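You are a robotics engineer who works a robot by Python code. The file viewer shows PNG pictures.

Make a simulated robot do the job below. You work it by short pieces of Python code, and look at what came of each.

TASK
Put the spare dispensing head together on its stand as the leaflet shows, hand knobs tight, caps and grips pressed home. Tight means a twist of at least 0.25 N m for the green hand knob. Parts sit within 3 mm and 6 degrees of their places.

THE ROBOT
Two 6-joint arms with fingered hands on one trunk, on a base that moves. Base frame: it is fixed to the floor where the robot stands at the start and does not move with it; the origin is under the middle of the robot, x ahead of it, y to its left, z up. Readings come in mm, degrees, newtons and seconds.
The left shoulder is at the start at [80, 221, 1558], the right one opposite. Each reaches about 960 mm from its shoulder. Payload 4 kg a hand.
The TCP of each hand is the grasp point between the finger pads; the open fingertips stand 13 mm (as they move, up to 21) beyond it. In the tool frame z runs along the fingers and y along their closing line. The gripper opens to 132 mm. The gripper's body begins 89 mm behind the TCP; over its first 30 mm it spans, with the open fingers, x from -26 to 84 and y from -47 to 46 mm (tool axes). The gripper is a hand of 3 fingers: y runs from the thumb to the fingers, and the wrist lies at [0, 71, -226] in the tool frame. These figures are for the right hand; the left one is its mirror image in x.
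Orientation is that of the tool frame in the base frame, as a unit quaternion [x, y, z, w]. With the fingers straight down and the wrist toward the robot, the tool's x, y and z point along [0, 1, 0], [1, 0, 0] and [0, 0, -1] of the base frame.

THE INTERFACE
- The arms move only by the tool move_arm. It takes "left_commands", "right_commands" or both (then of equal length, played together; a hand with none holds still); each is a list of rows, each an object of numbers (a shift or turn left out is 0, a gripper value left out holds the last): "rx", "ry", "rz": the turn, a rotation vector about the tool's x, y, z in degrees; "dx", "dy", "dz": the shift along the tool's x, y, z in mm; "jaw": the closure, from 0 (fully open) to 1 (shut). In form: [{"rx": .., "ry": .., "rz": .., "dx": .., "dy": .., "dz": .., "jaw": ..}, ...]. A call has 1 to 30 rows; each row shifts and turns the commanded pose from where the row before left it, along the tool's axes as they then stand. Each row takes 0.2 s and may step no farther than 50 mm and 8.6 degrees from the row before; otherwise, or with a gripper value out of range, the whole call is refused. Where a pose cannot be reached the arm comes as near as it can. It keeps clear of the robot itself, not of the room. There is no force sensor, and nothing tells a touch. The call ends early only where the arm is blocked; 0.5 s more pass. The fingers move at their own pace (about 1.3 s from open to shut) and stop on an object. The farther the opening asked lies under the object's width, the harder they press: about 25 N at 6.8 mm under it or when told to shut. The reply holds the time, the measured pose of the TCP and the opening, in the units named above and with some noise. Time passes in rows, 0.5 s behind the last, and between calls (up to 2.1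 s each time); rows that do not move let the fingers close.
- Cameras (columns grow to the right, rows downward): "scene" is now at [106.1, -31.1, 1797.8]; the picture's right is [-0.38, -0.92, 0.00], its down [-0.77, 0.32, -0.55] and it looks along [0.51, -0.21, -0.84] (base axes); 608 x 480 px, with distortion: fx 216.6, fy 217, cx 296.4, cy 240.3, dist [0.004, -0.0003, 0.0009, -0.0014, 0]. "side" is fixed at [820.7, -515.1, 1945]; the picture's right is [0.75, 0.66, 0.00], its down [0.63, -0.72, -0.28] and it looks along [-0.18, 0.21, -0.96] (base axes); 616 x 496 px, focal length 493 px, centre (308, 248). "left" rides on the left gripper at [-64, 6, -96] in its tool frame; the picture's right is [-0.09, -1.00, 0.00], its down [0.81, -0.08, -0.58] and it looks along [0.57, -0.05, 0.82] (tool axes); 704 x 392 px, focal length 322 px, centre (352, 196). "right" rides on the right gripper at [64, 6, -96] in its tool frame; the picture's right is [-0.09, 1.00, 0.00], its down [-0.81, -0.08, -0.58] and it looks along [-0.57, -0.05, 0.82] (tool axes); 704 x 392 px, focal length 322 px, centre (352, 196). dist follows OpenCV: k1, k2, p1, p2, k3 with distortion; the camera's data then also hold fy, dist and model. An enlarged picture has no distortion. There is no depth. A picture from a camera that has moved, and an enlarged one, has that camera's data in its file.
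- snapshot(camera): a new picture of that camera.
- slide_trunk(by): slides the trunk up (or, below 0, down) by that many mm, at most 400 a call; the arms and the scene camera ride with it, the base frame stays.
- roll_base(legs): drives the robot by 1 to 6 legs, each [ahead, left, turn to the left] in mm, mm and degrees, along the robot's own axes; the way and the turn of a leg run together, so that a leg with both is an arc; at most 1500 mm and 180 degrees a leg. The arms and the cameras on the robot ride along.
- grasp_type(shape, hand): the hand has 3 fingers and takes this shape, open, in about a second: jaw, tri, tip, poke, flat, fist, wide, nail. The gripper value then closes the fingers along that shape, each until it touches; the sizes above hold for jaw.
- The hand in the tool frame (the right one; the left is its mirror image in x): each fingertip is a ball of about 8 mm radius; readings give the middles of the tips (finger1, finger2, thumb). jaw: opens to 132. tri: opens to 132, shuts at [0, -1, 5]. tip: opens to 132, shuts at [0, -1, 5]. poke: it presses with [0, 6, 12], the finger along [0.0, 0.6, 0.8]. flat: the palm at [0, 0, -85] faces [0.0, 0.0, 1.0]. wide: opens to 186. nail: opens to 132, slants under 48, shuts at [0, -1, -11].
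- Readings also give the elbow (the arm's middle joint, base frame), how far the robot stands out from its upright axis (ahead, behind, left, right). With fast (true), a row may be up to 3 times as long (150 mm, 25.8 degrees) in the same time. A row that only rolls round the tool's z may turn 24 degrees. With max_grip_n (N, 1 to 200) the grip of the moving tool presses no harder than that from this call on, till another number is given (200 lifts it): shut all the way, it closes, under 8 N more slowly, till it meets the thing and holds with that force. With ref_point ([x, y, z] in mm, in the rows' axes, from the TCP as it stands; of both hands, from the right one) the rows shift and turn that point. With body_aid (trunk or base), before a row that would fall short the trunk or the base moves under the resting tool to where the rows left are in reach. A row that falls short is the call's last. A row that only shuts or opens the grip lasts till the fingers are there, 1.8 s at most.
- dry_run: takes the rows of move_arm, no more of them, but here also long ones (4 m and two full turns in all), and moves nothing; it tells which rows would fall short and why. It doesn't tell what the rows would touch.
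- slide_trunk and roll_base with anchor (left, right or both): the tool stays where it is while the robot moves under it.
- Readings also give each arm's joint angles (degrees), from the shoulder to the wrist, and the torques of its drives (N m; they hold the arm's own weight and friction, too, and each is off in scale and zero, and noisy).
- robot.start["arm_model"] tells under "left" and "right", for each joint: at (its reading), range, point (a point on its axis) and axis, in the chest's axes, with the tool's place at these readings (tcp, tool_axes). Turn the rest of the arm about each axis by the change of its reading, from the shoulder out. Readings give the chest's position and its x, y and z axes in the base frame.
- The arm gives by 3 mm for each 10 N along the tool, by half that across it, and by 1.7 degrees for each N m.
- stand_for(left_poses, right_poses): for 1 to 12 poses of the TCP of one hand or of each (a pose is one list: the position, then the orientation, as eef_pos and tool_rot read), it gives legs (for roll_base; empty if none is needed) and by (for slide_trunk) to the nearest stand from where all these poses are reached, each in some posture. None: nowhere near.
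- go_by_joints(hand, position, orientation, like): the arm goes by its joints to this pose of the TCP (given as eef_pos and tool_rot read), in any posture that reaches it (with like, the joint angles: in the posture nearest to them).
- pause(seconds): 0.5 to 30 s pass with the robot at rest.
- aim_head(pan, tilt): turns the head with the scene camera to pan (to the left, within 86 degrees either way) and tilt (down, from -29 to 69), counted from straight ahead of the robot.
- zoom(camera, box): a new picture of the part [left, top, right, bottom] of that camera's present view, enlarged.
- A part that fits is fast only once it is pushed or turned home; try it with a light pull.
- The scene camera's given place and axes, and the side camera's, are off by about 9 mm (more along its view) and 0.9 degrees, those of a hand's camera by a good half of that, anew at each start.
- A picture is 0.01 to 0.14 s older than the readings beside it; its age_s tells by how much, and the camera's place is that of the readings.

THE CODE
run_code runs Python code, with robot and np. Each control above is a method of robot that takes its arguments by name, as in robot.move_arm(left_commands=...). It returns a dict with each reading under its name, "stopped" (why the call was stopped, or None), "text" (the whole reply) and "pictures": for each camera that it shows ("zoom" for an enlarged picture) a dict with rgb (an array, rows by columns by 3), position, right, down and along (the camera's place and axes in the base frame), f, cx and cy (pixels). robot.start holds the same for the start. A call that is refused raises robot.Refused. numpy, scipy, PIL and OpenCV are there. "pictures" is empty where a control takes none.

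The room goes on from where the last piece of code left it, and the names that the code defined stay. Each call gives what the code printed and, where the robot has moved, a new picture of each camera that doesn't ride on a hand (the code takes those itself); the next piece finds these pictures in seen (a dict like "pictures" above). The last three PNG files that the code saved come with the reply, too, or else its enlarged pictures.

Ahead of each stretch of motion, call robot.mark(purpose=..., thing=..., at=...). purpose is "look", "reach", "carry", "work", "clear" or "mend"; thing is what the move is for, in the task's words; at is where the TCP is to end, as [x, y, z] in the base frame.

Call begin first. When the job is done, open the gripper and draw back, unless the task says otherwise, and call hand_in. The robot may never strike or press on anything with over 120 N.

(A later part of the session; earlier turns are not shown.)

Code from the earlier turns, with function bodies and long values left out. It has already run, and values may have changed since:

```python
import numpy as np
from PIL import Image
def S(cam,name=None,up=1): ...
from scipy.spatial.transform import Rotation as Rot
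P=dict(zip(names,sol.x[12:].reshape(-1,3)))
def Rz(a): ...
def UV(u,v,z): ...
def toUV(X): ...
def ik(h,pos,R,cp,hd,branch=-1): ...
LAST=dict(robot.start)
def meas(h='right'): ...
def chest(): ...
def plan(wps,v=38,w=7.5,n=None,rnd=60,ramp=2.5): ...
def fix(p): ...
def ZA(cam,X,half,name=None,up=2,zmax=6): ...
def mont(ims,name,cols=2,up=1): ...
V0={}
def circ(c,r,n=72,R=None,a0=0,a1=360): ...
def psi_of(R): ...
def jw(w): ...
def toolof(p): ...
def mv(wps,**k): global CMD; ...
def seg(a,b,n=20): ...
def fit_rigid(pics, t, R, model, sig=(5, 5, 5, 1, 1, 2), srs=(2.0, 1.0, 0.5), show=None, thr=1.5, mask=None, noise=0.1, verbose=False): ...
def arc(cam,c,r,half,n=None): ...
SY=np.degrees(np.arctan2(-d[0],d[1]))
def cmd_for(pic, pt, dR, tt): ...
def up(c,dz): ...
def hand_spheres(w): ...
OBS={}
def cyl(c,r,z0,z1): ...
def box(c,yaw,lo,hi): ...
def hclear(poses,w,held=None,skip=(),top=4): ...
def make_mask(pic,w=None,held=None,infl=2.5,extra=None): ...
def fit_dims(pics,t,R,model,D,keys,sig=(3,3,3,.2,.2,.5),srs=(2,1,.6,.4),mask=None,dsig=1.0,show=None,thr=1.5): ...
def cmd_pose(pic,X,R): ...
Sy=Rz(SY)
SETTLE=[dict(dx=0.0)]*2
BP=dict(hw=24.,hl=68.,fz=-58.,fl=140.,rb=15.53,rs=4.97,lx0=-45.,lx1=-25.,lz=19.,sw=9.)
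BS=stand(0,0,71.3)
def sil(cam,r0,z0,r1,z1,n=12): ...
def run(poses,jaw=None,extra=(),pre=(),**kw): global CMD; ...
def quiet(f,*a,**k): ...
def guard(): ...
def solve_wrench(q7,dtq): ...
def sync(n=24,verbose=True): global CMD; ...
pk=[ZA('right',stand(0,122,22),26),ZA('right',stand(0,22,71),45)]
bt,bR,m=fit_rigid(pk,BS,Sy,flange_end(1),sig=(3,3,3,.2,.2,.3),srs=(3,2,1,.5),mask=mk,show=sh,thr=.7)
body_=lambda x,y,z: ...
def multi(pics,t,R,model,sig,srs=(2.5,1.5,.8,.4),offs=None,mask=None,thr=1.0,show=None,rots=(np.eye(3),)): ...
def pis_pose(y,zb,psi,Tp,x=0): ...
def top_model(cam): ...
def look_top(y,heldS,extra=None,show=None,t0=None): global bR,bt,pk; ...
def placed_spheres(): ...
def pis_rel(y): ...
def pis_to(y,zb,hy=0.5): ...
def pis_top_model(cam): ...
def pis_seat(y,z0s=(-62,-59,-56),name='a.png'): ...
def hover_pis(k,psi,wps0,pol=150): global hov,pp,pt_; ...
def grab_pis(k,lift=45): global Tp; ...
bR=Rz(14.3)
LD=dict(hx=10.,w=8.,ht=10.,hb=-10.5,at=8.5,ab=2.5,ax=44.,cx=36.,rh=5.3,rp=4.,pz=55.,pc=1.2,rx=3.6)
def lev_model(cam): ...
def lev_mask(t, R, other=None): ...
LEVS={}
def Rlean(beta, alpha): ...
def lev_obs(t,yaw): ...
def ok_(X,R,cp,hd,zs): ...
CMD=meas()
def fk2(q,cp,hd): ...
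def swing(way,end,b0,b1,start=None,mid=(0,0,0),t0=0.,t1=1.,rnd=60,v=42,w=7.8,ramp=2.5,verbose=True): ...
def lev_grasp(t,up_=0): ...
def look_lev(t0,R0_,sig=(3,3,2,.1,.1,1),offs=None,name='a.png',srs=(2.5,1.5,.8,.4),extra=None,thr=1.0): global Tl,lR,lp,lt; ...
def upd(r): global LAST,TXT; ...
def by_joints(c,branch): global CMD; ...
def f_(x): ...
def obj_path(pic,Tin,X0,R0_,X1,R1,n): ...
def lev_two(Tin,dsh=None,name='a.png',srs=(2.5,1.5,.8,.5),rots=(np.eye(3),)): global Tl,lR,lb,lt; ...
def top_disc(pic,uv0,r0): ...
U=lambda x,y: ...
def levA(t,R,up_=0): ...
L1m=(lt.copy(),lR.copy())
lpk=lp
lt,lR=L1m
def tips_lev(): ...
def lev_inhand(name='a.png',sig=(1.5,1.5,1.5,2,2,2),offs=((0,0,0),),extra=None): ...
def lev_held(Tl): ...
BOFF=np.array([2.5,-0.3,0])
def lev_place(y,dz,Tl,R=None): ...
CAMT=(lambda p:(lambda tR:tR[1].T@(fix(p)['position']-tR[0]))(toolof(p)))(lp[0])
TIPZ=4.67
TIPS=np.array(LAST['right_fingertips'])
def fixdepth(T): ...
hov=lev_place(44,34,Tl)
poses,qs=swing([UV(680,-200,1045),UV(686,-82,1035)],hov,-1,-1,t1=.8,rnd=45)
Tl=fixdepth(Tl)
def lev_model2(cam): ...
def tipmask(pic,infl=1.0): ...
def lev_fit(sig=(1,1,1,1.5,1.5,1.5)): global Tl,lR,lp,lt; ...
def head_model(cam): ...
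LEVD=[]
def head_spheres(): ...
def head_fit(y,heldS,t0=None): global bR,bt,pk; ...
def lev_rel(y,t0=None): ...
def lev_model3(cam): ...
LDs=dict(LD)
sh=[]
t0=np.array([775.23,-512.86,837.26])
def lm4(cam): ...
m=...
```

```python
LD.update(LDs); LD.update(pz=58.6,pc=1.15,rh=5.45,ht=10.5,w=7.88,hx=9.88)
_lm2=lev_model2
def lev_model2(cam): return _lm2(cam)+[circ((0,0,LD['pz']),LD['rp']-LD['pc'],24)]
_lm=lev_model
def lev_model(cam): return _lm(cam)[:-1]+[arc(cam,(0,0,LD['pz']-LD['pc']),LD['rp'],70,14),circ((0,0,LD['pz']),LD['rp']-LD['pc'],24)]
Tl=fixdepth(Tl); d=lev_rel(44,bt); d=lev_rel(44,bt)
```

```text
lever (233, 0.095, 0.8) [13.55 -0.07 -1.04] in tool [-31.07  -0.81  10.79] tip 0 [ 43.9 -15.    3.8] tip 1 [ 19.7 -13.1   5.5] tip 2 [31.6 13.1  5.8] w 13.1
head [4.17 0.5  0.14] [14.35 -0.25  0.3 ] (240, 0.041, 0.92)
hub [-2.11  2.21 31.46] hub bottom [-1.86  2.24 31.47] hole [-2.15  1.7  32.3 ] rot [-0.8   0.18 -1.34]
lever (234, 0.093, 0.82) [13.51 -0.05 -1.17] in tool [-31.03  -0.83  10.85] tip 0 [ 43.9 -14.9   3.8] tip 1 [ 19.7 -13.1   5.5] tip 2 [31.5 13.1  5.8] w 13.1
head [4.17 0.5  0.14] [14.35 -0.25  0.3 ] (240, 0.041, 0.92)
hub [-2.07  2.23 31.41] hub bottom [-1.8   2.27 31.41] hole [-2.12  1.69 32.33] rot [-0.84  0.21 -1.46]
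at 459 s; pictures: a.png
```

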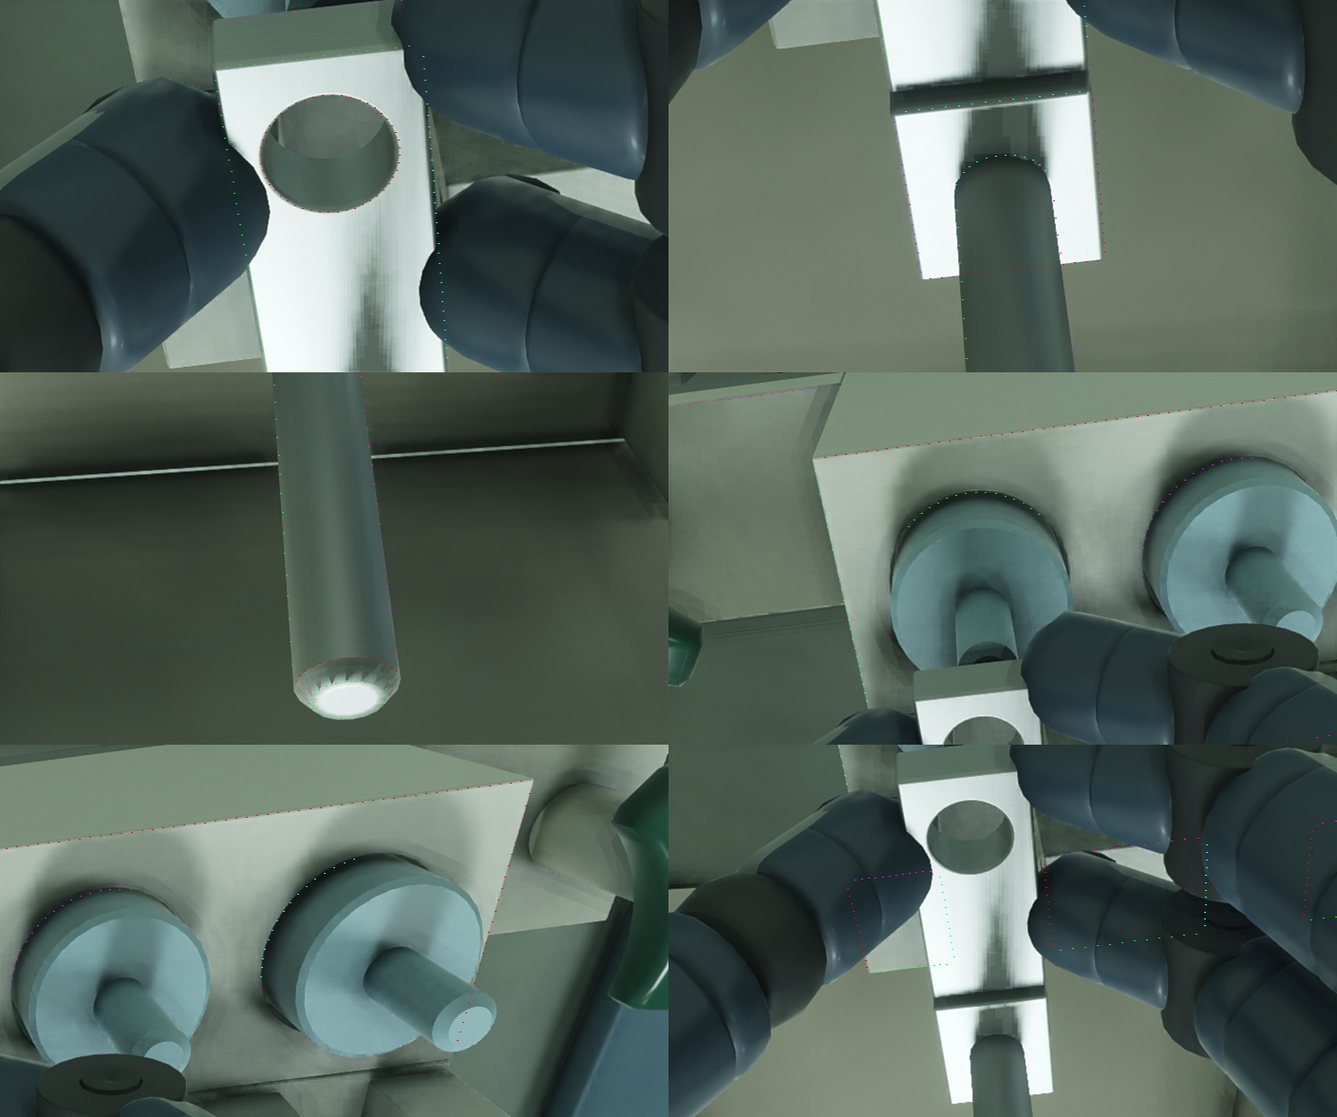

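```python
def lev_to(y,dz,hy=.5,dx=0.):
    c=cmd_for(pk[0],lt,bR@lR.T,bt+bR@[-36+dx,y,11.1+dz]); h=meas()[0]-CMD[0]; h[2]=0; return (c[0]+hy*h,c[1])
c=lev_to(44,25.5); print((c[0]-CMD[0]).round(2)); mv([c],n=2,extra=SETTLE); tq_free=np.array(LAST['right_joint torques'])
d=lev_rel(44,bt)
```

```text
[ 2.16 -0.34 -6.7 ]
rows 4 {'D': 678, 'm': 38, 'b': 58, 'w': 82, 'dq': 2, 'q6': -77}
t 460.3 tcp [687.3  42.1 995. ] uv [684.2 -77.6 995. ] psi -85.66 zaxis [-0.0344 -0.0627 -0.9974] w 13.1 tips [[12.6, 14.4, 5.7], [-11.6, 12.6, 5.0], [0.2, -13.6, 3.0]] 
 q [4.6, 41.5, 0.0, 54.1, 32.6, -77.4, 121.8] tq [0.64, 28.5, -0.07, 11.07, 0.29, 0.26, 0.01] chest z 1485.1
 off [0.3 1.2 0.9] [ 0.18 -0.1   0.14]
lever (235, 0.092, 0.78) [14.01 -0.37  0.04] in tool [-31.08  -0.85  10.87] tip 0 [ 43.9 -15.    3.8] tip 1 [ 19.8 -13.2   5.6] tip 2 [31.6 13.1  5.8] w 13.1
head [ 2.62  1.23 -0.8 ] [14.35 -0.27  0.32] (238, 0.046, 0.89)
hub [ 0.08  0.79 26.07] hub bottom [ 0.13  0.77 26.07] hole [ 0.07  0.57 26.24] rot [-0.34 -0.1  -0.27]
at 460 s; pictures: scene, side, a.png
```

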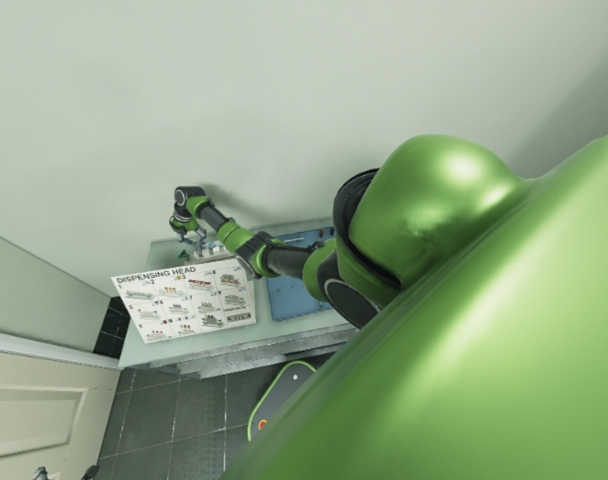

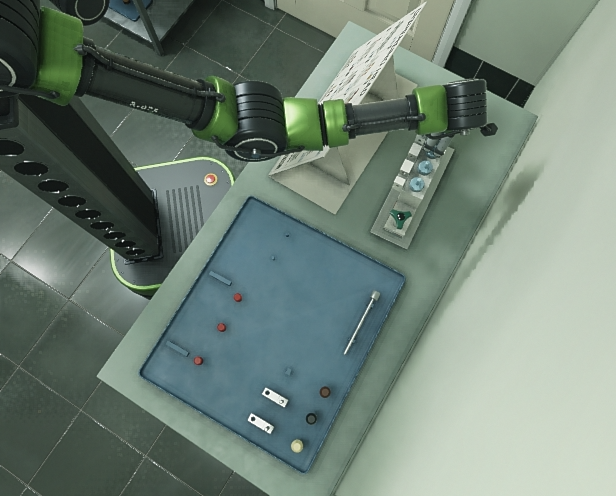

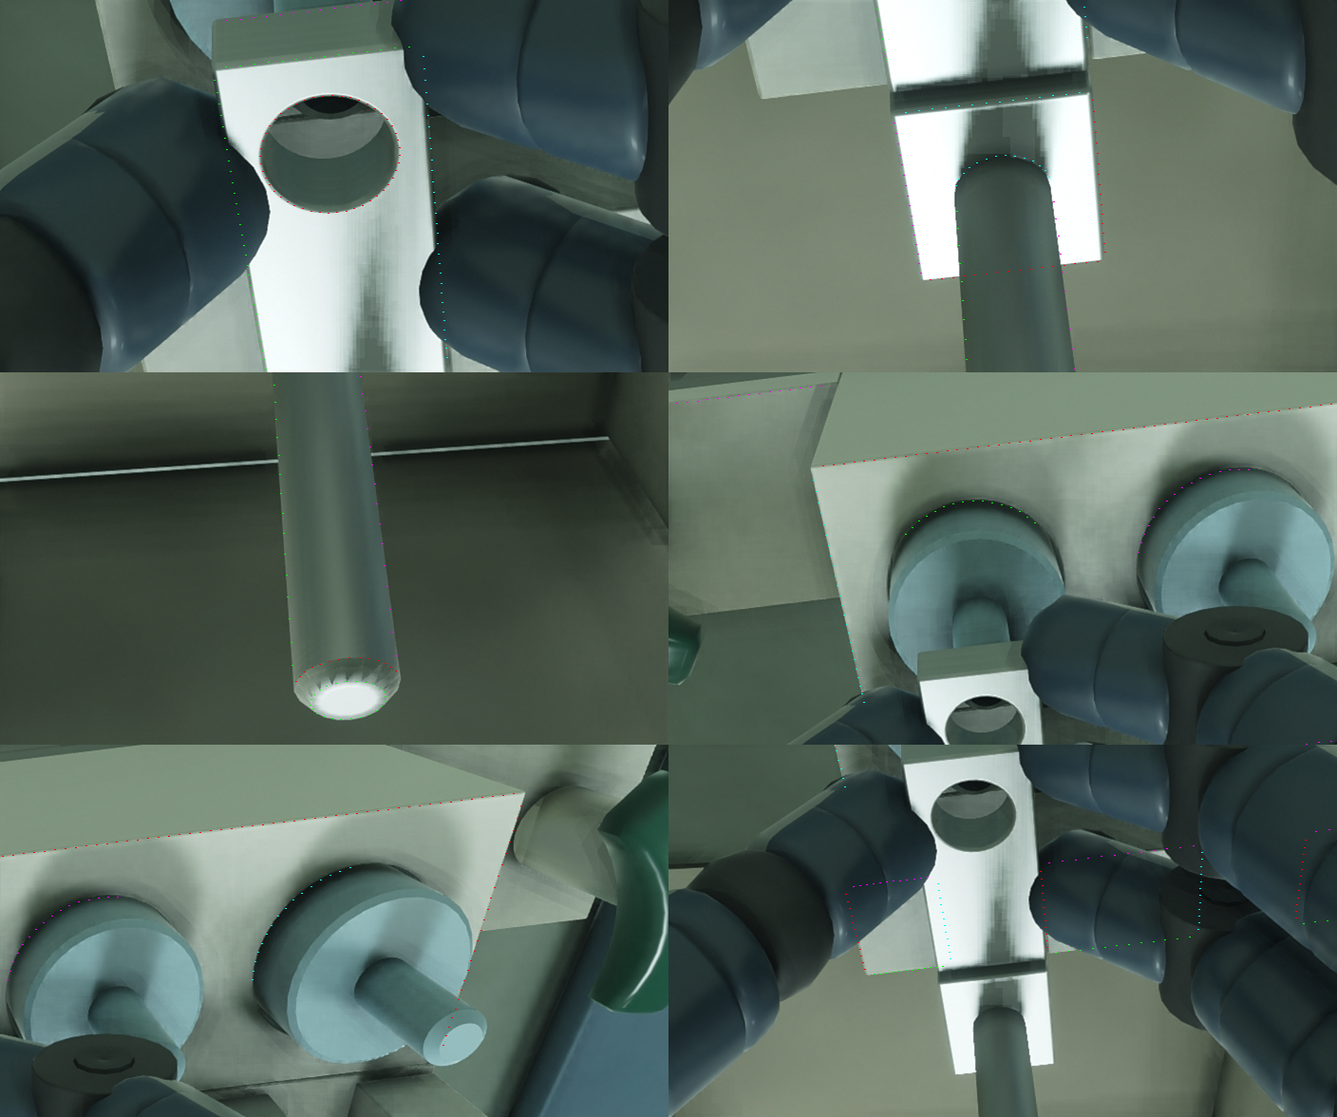

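```python
c=cmd_for(pk[0],lt,bR@lR.T,bt+bR@[-36,44+.15,11.1+22.8]); print((c[0]-CMD[0]).round(2)); mv([c],n=2,extra=SETTLE); tq_free=np.array(LAST['right_joint torques'])
d=lev_rel(44,bt)
```

```text
[ 0.06 -0.49 -3.41]
rows 4 {'D': 679, 'm': 38, 'b': 59, 'w': 82, 'dq': 0, 'q6': -77}
t 461.2 tcp [686.4  39.9 990.8] uv [682.9 -79.7 990.8] psi -85.17 zaxis [-0.0441 -0.0641 -0.997 ] w 13.1 tips [[12.6, 14.4, 5.7], [-11.6, 12.6, 5.0], [0.2, -13.6, 3.0]] 
 q [4.9, 41.9, 0.0, 52.8, 33.2, -77.4, 121.0] tq [0.01, 28.69, -0.17, 11.03, 0.26, 0.22, 0.0] chest z 1485.1
 off [-0.6 -0.5  0.1] [0.08 0.2  0.25]
lever (235, 0.097, 0.79) [14.51 -0.2   0.74] in tool [-31.11  -0.86  10.86] tip 0 [ 43.9 -15.    3.9] tip 1 [ 19.8 -13.2   5.6] tip 2 [31.6 13.1  5.8] w 13.1
head [3.12 0.81 0.28] [14.37 -0.22  0.38] (240, 0.049, 0.86)
hub [-0.37 -0.78 22.86] hub bottom [-0.44 -0.78 22.86] hole [-0.36 -0.7  22.63] rot [0.13 0.03 0.36]
at 461 s; pictures: scene, side, a.png
```

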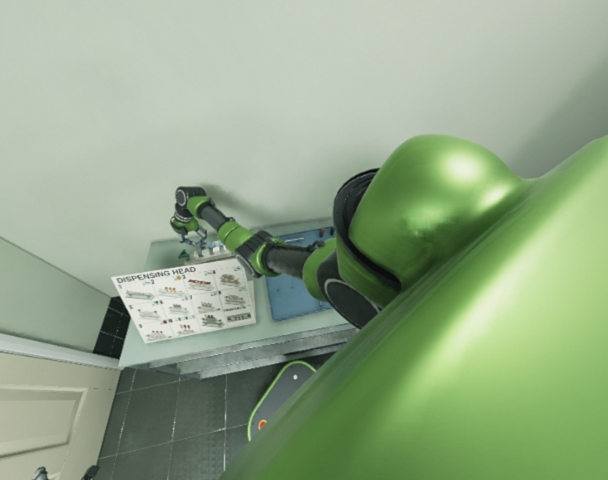

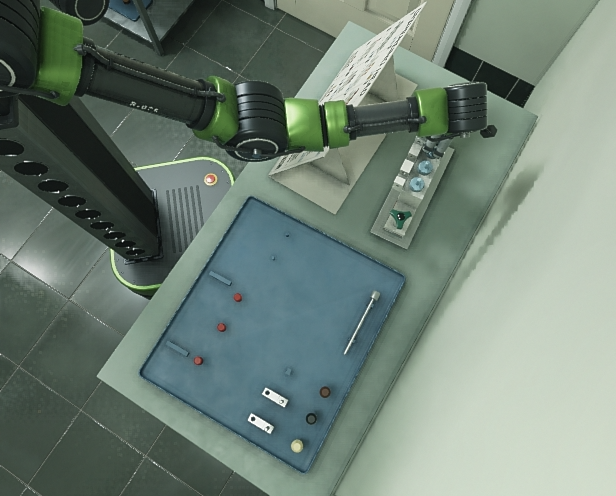

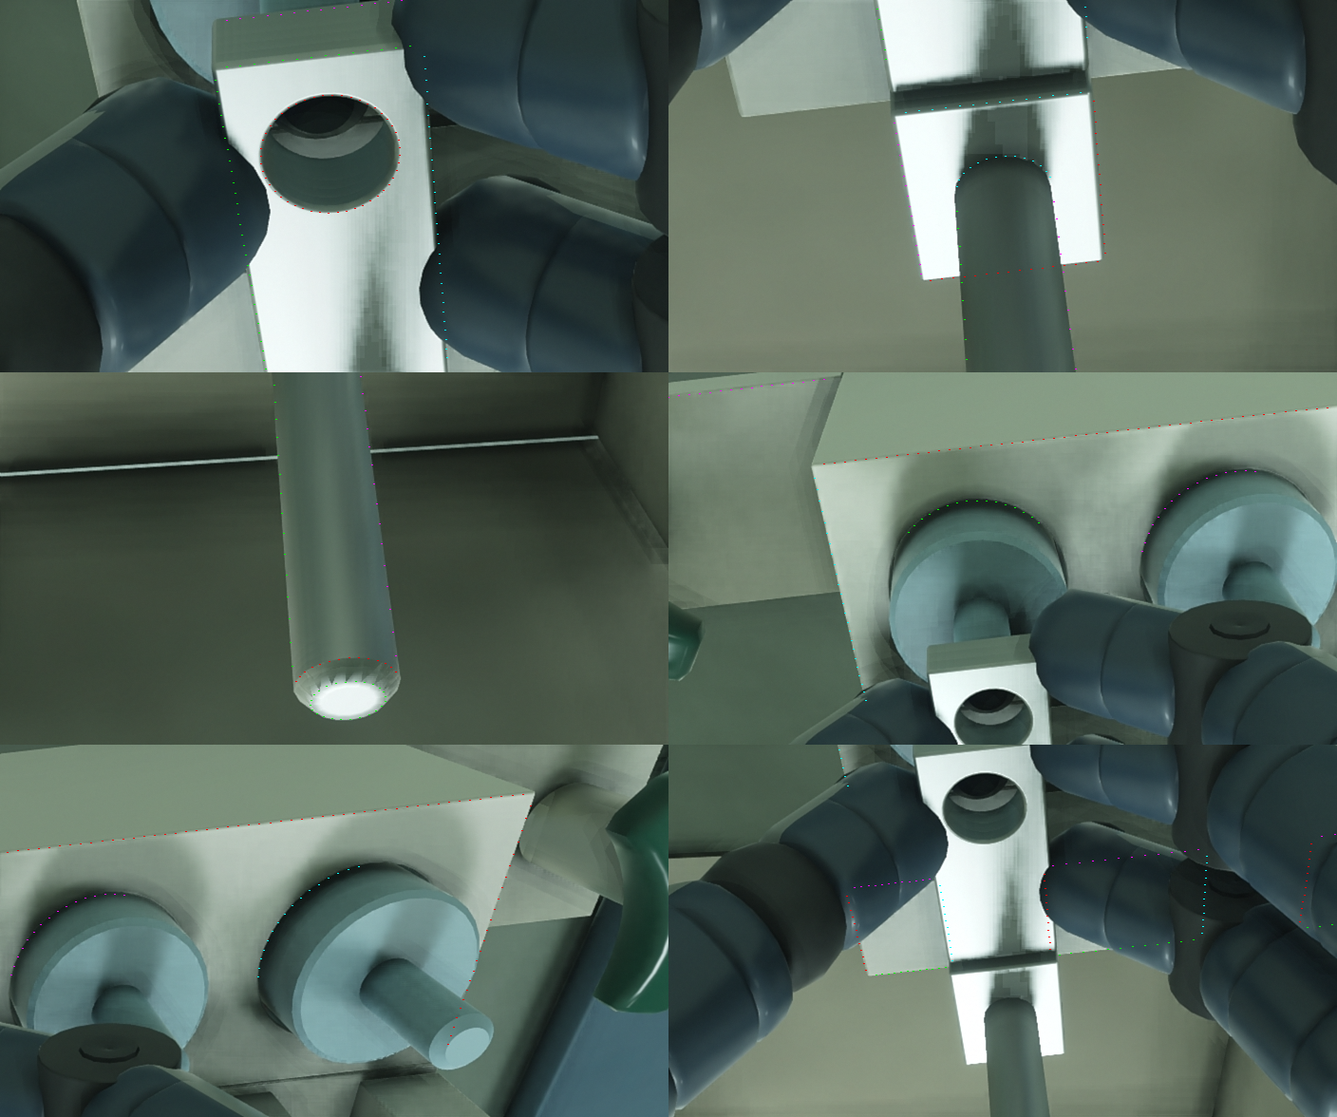

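```python
c1=(CMD[0]+Sy@[0.3,0.85,0],CMD[1]); run([c1,c1,up(c1,-2),up(c1,-4.5)],extra=SETTLE)
d=lev_rel(44,bt); print(solve_wrench(LAST['right_joint angles'],np.array(LAST['right_joint torques'])-tq_free)[0])
```

```text
rows 6 {'D': 682, 'm': 39, 'b': 58, 'w': 82, 'dq': 0, 'q6': -76}
t 462.5 tcp [687.3  42.  986.2] uv [684.2 -77.7 986.2] psi -85.17 zaxis [-0.0441 -0.0641 -0.997 ] w 12.0 tips [[12.0, 12.6, 4.8], [-11.7, 11.0, 3.8], [0.4, -13.1, 3.5]] 
 q [4.9, 42.2, 0.0, 51.3, 33.4, -76.5, 120.3] tq [-0.01, 29.54, -0.08, 10.65, 0.32, 0.37, 0.02] chest z 1485.1
 off [0.2 0.7 0. ] [0.08 0.2  0.25]
lever (224, 0.077, 0.86) [14.55 -1.55 -2.1 ] in tool [-30.65  -1.14  12.4 ] tip 0 [ 43.2 -13.4   3.9] tip 1 [ 19.7 -11.9   7.1] tip 2 [31.7 12.3  5.7] w 12.0
head [ 5.05  0.59 -0.93] [14.43 -0.32  0.32] (224, 0.052, 0.87)
hub [ 0.88  0.26 16.25] hub bottom [ 1.33  0.03 16.26] hole [ 0.79  0.39 17.76] rot [ 0.12 -1.23 -2.42]
[ 0.34 -0.59  0.3   0.   -0.01  0.06]
at 463 s; pictures: scene, side, a.png
```

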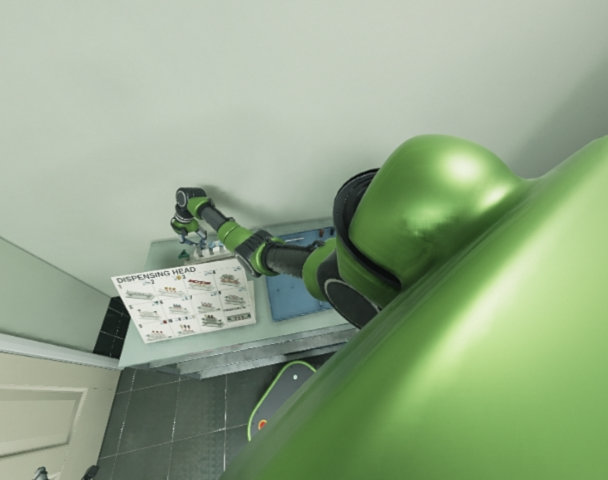

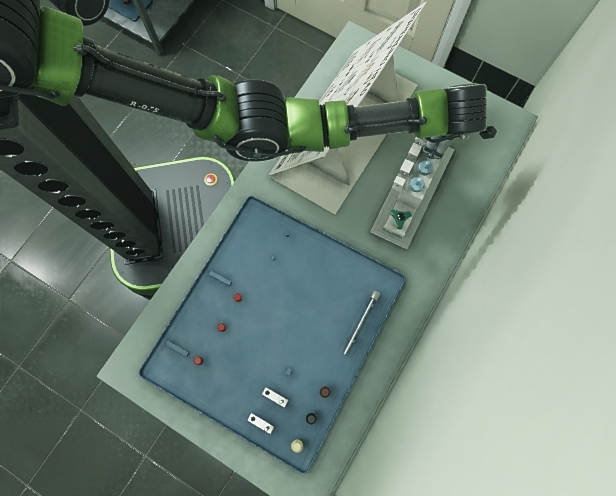

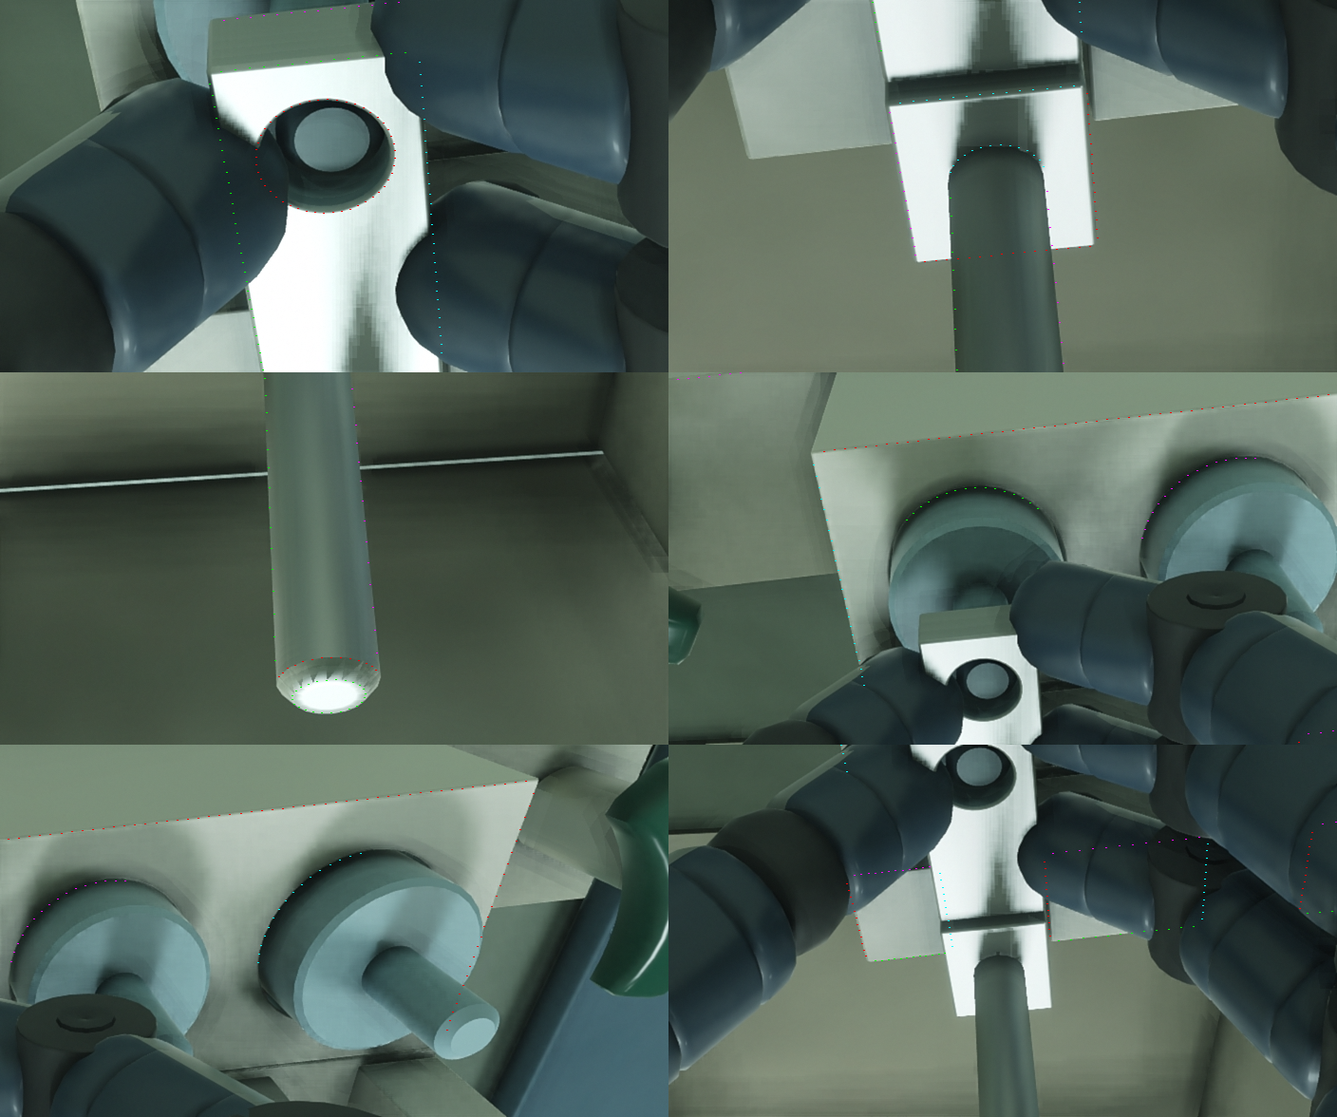

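```python
run([up(CMD,-3.5),up(CMD,-7.5),up(CMD,-10)],extra=[dict(dx=0.0),dict(jaw=jw(21)),dict(dx=0.0)])
robot.mark(purpose='clear',thing='first lever',at=[float(x) for x in CMD[0]+[0,0,70]])
def lev_seated(y):
    global Tl
    p=S('right');p['cam']='right';t,R=toolof(p); quiet(head_fit,y,None,bt); X=bt+bR@[-36,y,11.1]; Tl=(R.T@(X-t),R.T@bR); return lev_rel(y,bt)
d=lev_seated(44)
```

```text
rows 6 {'D': 686, 'm': 40, 'b': 56, 'w': 82, 'dq': 1, 'q6': -75}
t 464.5 tcp [687.1  41.9 976. ] uv [684.  -77.8 976. ] psi -85.17 zaxis [-0.0441 -0.0641 -0.997 ] w 20.6 tips [[12.6, 18.3, 5.1], [-11.6, 17.7, 4.4], [-0.2, -18.3, 4.1]] 
 q [4.9, 42.4, 0.0, 49.1, 33.7, -74.9, 119.2] tq [0.4, 28.66, -0.22, 9.91, 0.19, 0.24, 0.0] chest z 1485.1
 off [-0.   0.6 -0.2] [0.08 0.2  0.25]
lever (247, 0.077, 0.83) [15.11 -0.25 -0.  ] in tool [-30.77  -1.15  18.06] tip 0 [ 43.9 -19.2  11.3] tip 1 [ 19.8 -18.4  13.4] tip 2 [31.4 17.5 11.4] w 20.6
head [4.69 1.4  0.13] [14.31 -0.07  0.19] (263, 0.076, 0.86)
hub [0.66 0.02 0.19] hub bottom [ 0.7  -0.01  0.19] hole [0.65 0.53 0.31] rot [ 0.8  -0.18 -0.19]
at 465 s; pictures: scene, side, a.png
```

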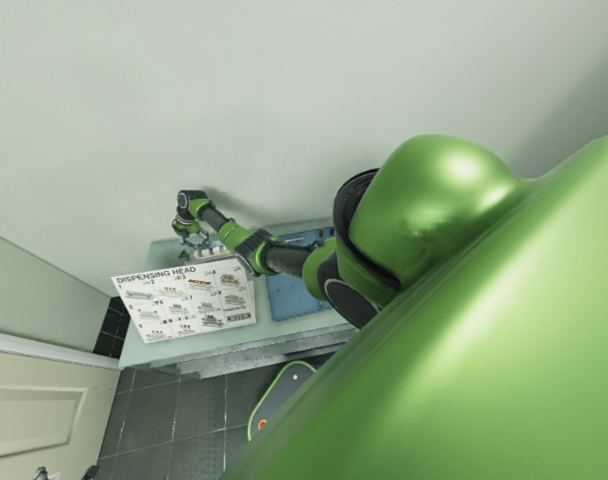

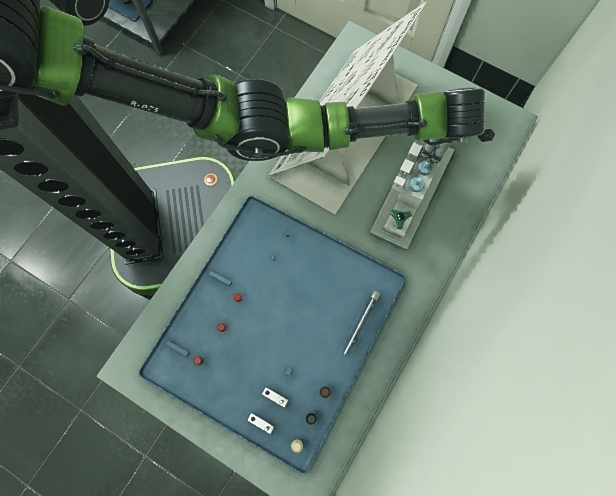

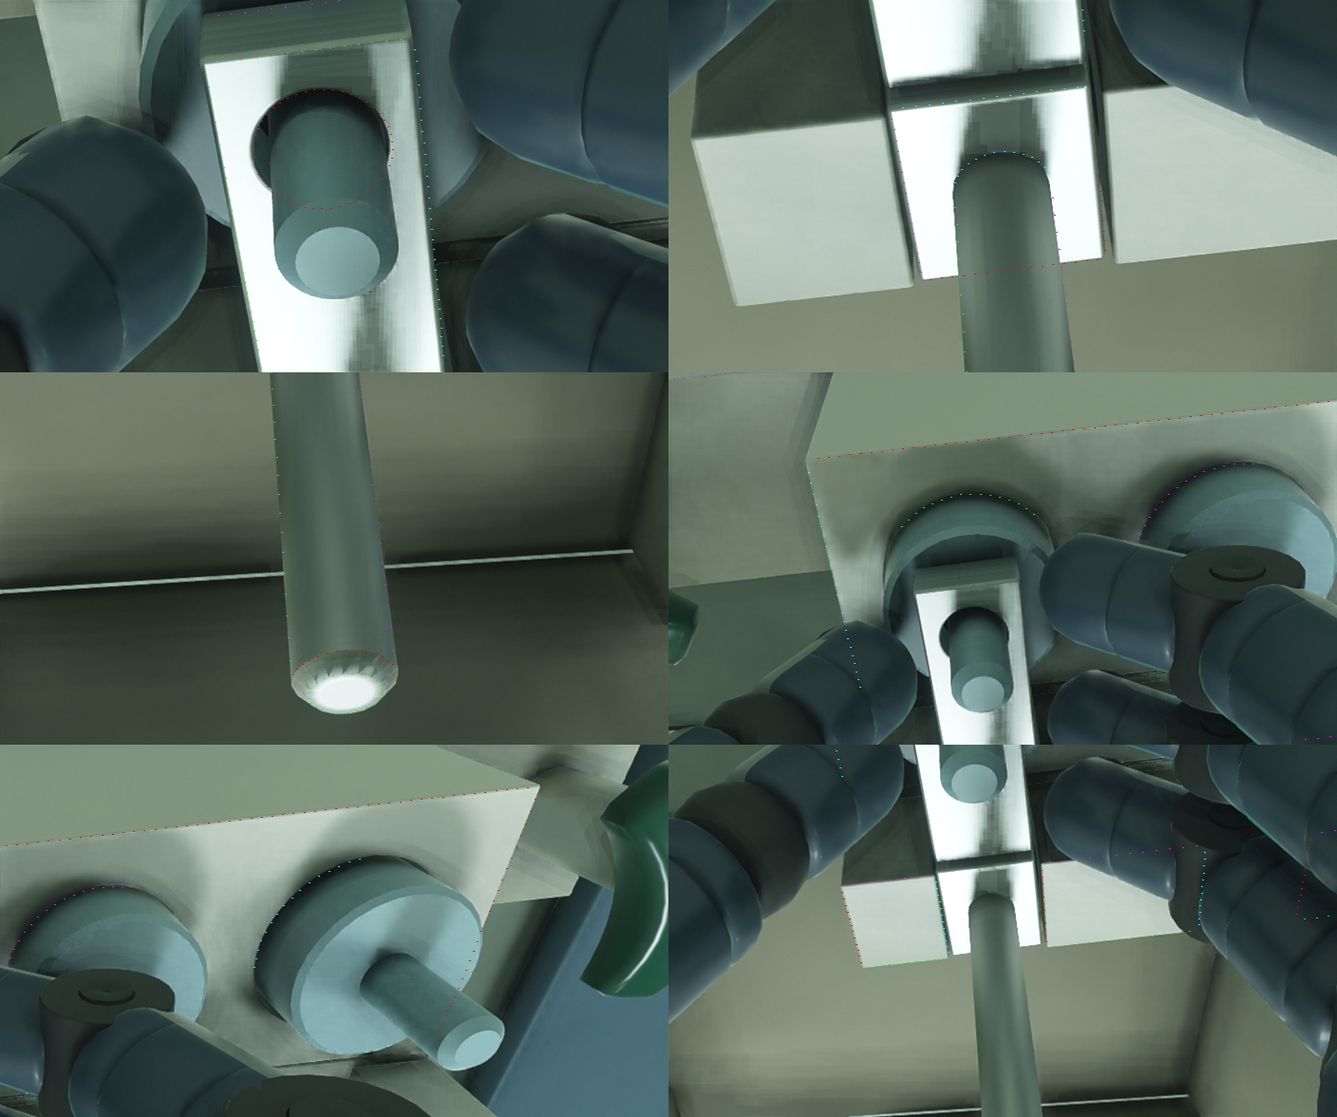

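```python
guard()
LEVD=[44]
def lev_obs(t,yaw): return [cyl(t,4,t[2],t[2]+59),box(t,yaw,(-10,-8,-11),(10,8,11)),box(t,yaw,(10,-8,1),(45,8,9))]
OBS['lL']=lev_obs(body_(-36,44,11.1)+Sy@BOFF,SY)
sync(40)
t2,R2=LEVS['lev2']; t2=t2+[2.5,-1,0]
hov=levA(t2,R2,62)
print(toUV(CMD[0]),toUV(hov[0]),psi_of(hov[1]))
cp,hd=chest()
print(ik('right',*CMD,cp,hd,-1)['q'],ik('right',*hov,cp,hd,-1)['q'])
for way,mid,t0,t1 in [([CMD[0]+[0,0,105],UV(690,-400,1050)],(0,0,0),.12,.95),([CMD[0]+[0,0,105],UV(690,-400,1050)],(0,15,0),.12,.95),([CMD[0]+[0,0,105],UV(690,-400,1050)],(0,30,0),.12,.95),([CMD[0]+[0,0,105],UV(670,-560,1030)],(0,25,0),.12,.95)]:
    poses,qs=swing(way,hov,-1,-1,mid=mid,t0=t0,t1=t1,rnd=50)
    print(hclear(poses,21), hclear(poses[3:],30))
```

```text
sync n 40 rms 0.99 drift [ 0.16  0.03 -0.2 ] [-0.02  0.04  0.08] meas-cmd [-0.18  0.58  0.03  0.11  0.15  0.17]
[684.03790235 -78.41411079 975.96767768] [ 649.52710548 -701.18610168  908.08002662] 92.42000000000002
[  4.87626408  42.93864672  47.80545379  33.57765472 -74.12198076
 118.90717009] [  57.68652361   12.65236141   84.9735321   -35.46680679  -85.14239841
 -109.22784551]
rows 36 margin 28 board,wall [19. 83.] max dq [ 3.  5. 13.  3.  0.  8.] J6 near 0 [-74.1 -74.1] qmax 119.0
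[('lL', 3.4), ('pM', 3.7), ('pL', 4.4), ('body', 4.7)] [('lev2', 16.5), ('lev3', 32.8), ('lL', 37.2), ('pM', 59.6)]
rows 38 margin 29 board,wall [ 7. 83.] max dq [ 3.  5. 13.  2.  2.  8.] J6 near 0 [-64.2 -64.3] qmax 118.0
[('lL', 3.4), ('pM', 3.7), ('pL', 4.4), ('body', 4.7)] [('lev2', 16.5), ('lev3', 32.8), ('lL', 37.0), ('pM', 59.5)]
rows 40 margin 30 board,wall [-4. 83.] max dq [ 3.  5. 13.  2.  3.  7.] J6 near 0 [-49.4 -49.5] qmax 116.0
[('lL', 3.4), ('pM', 3.7), ('pL', 4.4), ('body', 4.7)] [('lev2', 16.5), ('lev3', 32.8), ('lL', 36.9), ('pM', 59.4)]
rows 39 margin 26 board,wall [-6. 83.] max dq [ 3.  5. 13.  2.  2.  8.] J6 near 0 [-54.4 -54.5] qmax 121.0
[('lL', 3.4), ('pM', 3.7), ('pL', 4.4), ('body', 4.7)] [('lev2', 16.5), ('lev3', 32.8), ('lL', 37.8), ('pM', 60.2)]
at 465 s; pictures: scene, side
```

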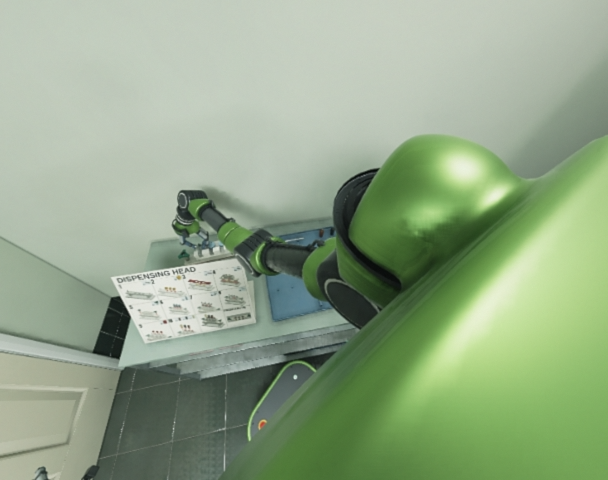

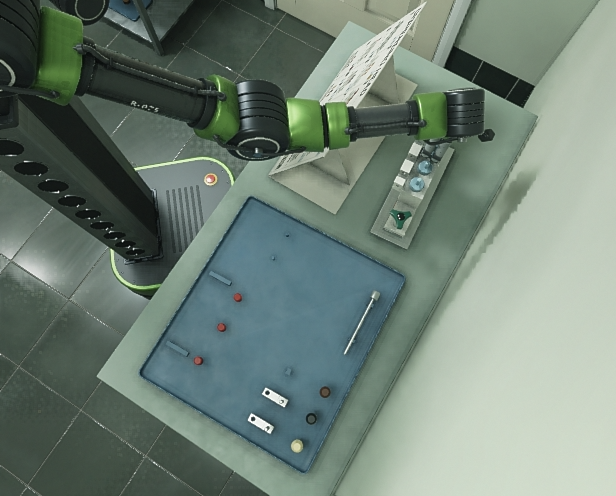

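```python
best=None
for u in (690,710,725):
  for z in (1050,1065):
    poses,qs=swing([CMD[0]+[0,0,105],UV(u,-400,z)],hov,-1,-1,mid=(0,0,0),t0=.12,t1=.95,rnd=50)
poses,qs=swing([CMD[0]+[0,0,105],UV(710,-400,1050)],hov,-1,-1,mid=(0,0,0),t0=.12,t1=.95,rnd=50)
print([ (p-CMD[0]).round(1).tolist() for p,R in poses[:5]])
print(hclear(poses,21), hclear(poses[3:],30))
```

```text
rows 36 margin 28 board,wall [19. 83.] max dq [ 3.  5. 13.  3.  0.  8.] J6 near 0 [-74.1 -74.1] qmax 119.0
rows 36 margin 26 board,wall [23. 83.] max dq [ 3.  5. 13.  3.  0.  8.] J6 near 0 [-74.1 -74.1] qmax 121.0
rows 36 margin 30 board,wall [30. 83.] max dq [ 3.  5. 13.  3.  0.  8.] J6 near 0 [-74.1 -74.1] qmax 116.0
rows 36 margin 29 board,wall [33. 83.] max dq [ 3.  5. 13.  3.  0.  8.] J6 near 0 [-74.1 -74.1] qmax 118.0
rows 36 margin 30 board,wall [38. 83.] max dq [ 3.  5. 13.  3.  0.  8.] J6 near 0 [-74.1 -74.1] qmax 114.0
rows 36 margin 30 board,wall [42. 83.] max dq [ 3.  5. 13.  3.  0.  8.] J6 near 0 [-74.1 -74.1] qmax 116.0
rows 36 margin 30 board,wall [30. 83.] max dq [ 3.  5. 13.  3.  0.  8.] J6 near 0 [-74.1 -74.1] qmax 116.0
[[0.2, 0.2, 2.5], [0.0, 0.0, 13.7], [0.0, 0.0, 45.4], [1.8, -6.8, 84.8], [4.6, -17.6, 95.5]]
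[('lL', 3.4), ('pM', 3.7), ('pL', 4.4), ('body', 4.7)] [('lev2', 16.5), ('lev3', 32.8), ('lL', 37.5), ('pM', 59.7)]
at 465 s; pictures: none, as the robot has not moved
```

```python
robot.mark(purpose='reach',thing='second lever',at=[float(x) for x in levA(t2,R2,0)[0]])
n=len(poses); jaw=[jw(21)]*3+[jw(30)]*(n-3)
run(poses,jaw=jaw,extra=SETTLE)
sync(40)
sh=look_lev(t2,R2,offs=[(0,0,0),(3,0,0),(-3,0,0),(0,3,0),(0,-3,0)])
```

```text
rows 38 {'D': 680, 'm': 30, 'b': 30, 'w': 83, 'dq': 13, 'q6': -85}
t 472.9 tcp [ 761.6 -577.9  906.7] uv [ 649.9 -701.1  906.7] psi 92.53 zaxis [-0.0154  0.0486 -0.9987] w 29.6 tips [[11.2, 22.3, 5.3], [-11.7, 21.9, 5.8], [-0.5, -24.4, 3.8]] 
 q [57.9, 12.7, 0.0, 85.0, -35.1, -85.1, -109.7] tq [-0.07, 17.65, -0.07, 9.65, -0.47, 0.28, 0.03] chest z 1486.6
 off [ 0.4  0.1 -1.4] [0.34 0.34 0.12]
sync n 40 rms 0.97 drift [ 0.49  0.11 -0.86] [ 0.09 -0.05  0.03] meas-cmd [-0.1   0.   -0.52  0.25  0.39  0.1 ]
lever [ 788.04 -572.29  838.25] [-1.6755e+02 -1.0000e-01  3.3000e-01] (209, 0.037, 0.92) grip point in tool [-26.21  -2.03  30.76]
at 473 s; pictures: scene, side, a.png
```

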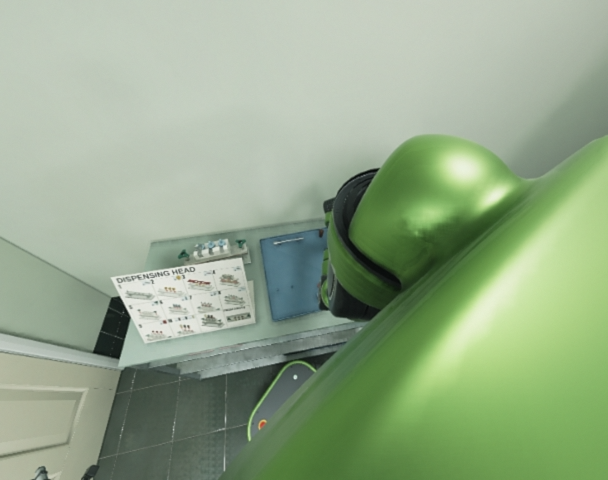

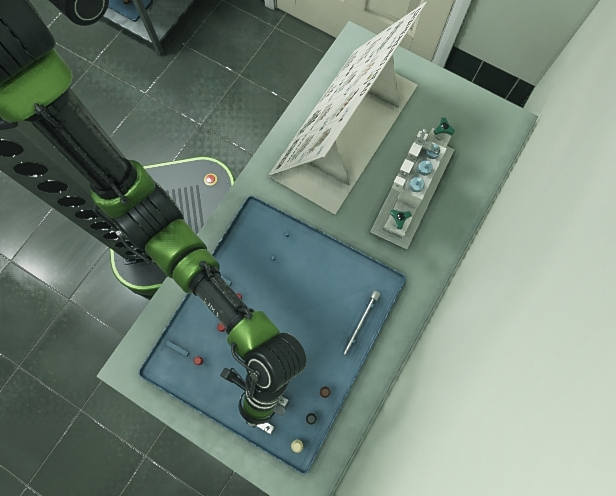

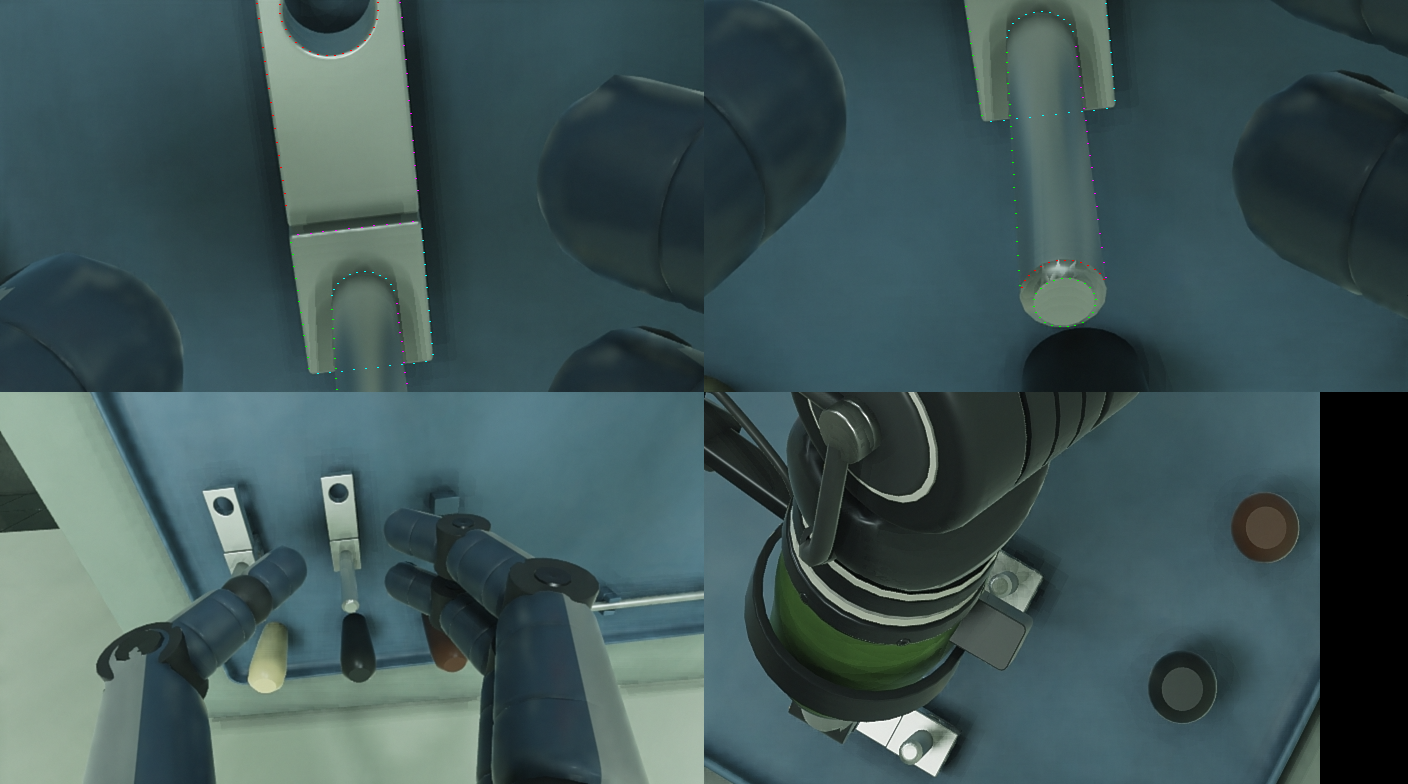

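```python
VG={k:ZA('right',P[k]*[1,1,0]+[0,0,855],30) for k in('black','cream','brown')}
g=cmd_pose(lp[0],*levA(lt,Rz(192.42)))
print(g[0],CMD[0], hclear(plan([CMD,g],20),30))
lt2=lt.copy()
mv([g],v=22,extra=SETTLE)
sh=look_lev(lt2,Rz(192.42),offs=[(0,0,0),(2,0,0),(-2,0,0),(0,2,0),(0,-2,0)]); tips_lev()
```

```text
[ 758.17953324 -579.13265949  846.95540435] [ 761.70393875 -577.90431098  907.21554076] [('lev2', 4.3), ('tray', 6.0), ('lev3', 12.6), ('brown', 68.3)]
rows 7 {'D': 618, 'm': 31, 'b': 256, 'w': 147, 'dq': 4, 'q6': -84}
t 474.4 tcp [ 759.1 -579.4  846.9] uv [ 647.2 -702.2  846.9] psi 92.2 zaxis [-0.004   0.0378 -0.9993] w 29.6 tips [[11.2, 22.3, 5.3], [-11.7, 21.9, 5.8], [-0.5, -24.4, 3.8]] 
 q [58.0, 12.7, 0.0, 75.0, -36.6, -76.7, -103.2] tq [0.41, 17.49, -0.08, 9.52, -0.48, 0.25, 0.03] chest z 1486.6
 off [ 0.9 -0.3 -0.1] [-0.12 -0.   -0.05]
lever [ 787.68 -572.14  836.2 ] [-1.6756e+02 -4.0000e-02 -2.0000e-02] (197, 0.052, 0.94) grip point in tool [-29.79   2.94 -27.62]
 tip 0 [ 40.8 -20.7   5.7] tip 1 [ 17.9 -20.2   5.3] tip 2 [29.4 26.   5.6] w 29.6
at 474 s; pictures: scene, side, a.png
```

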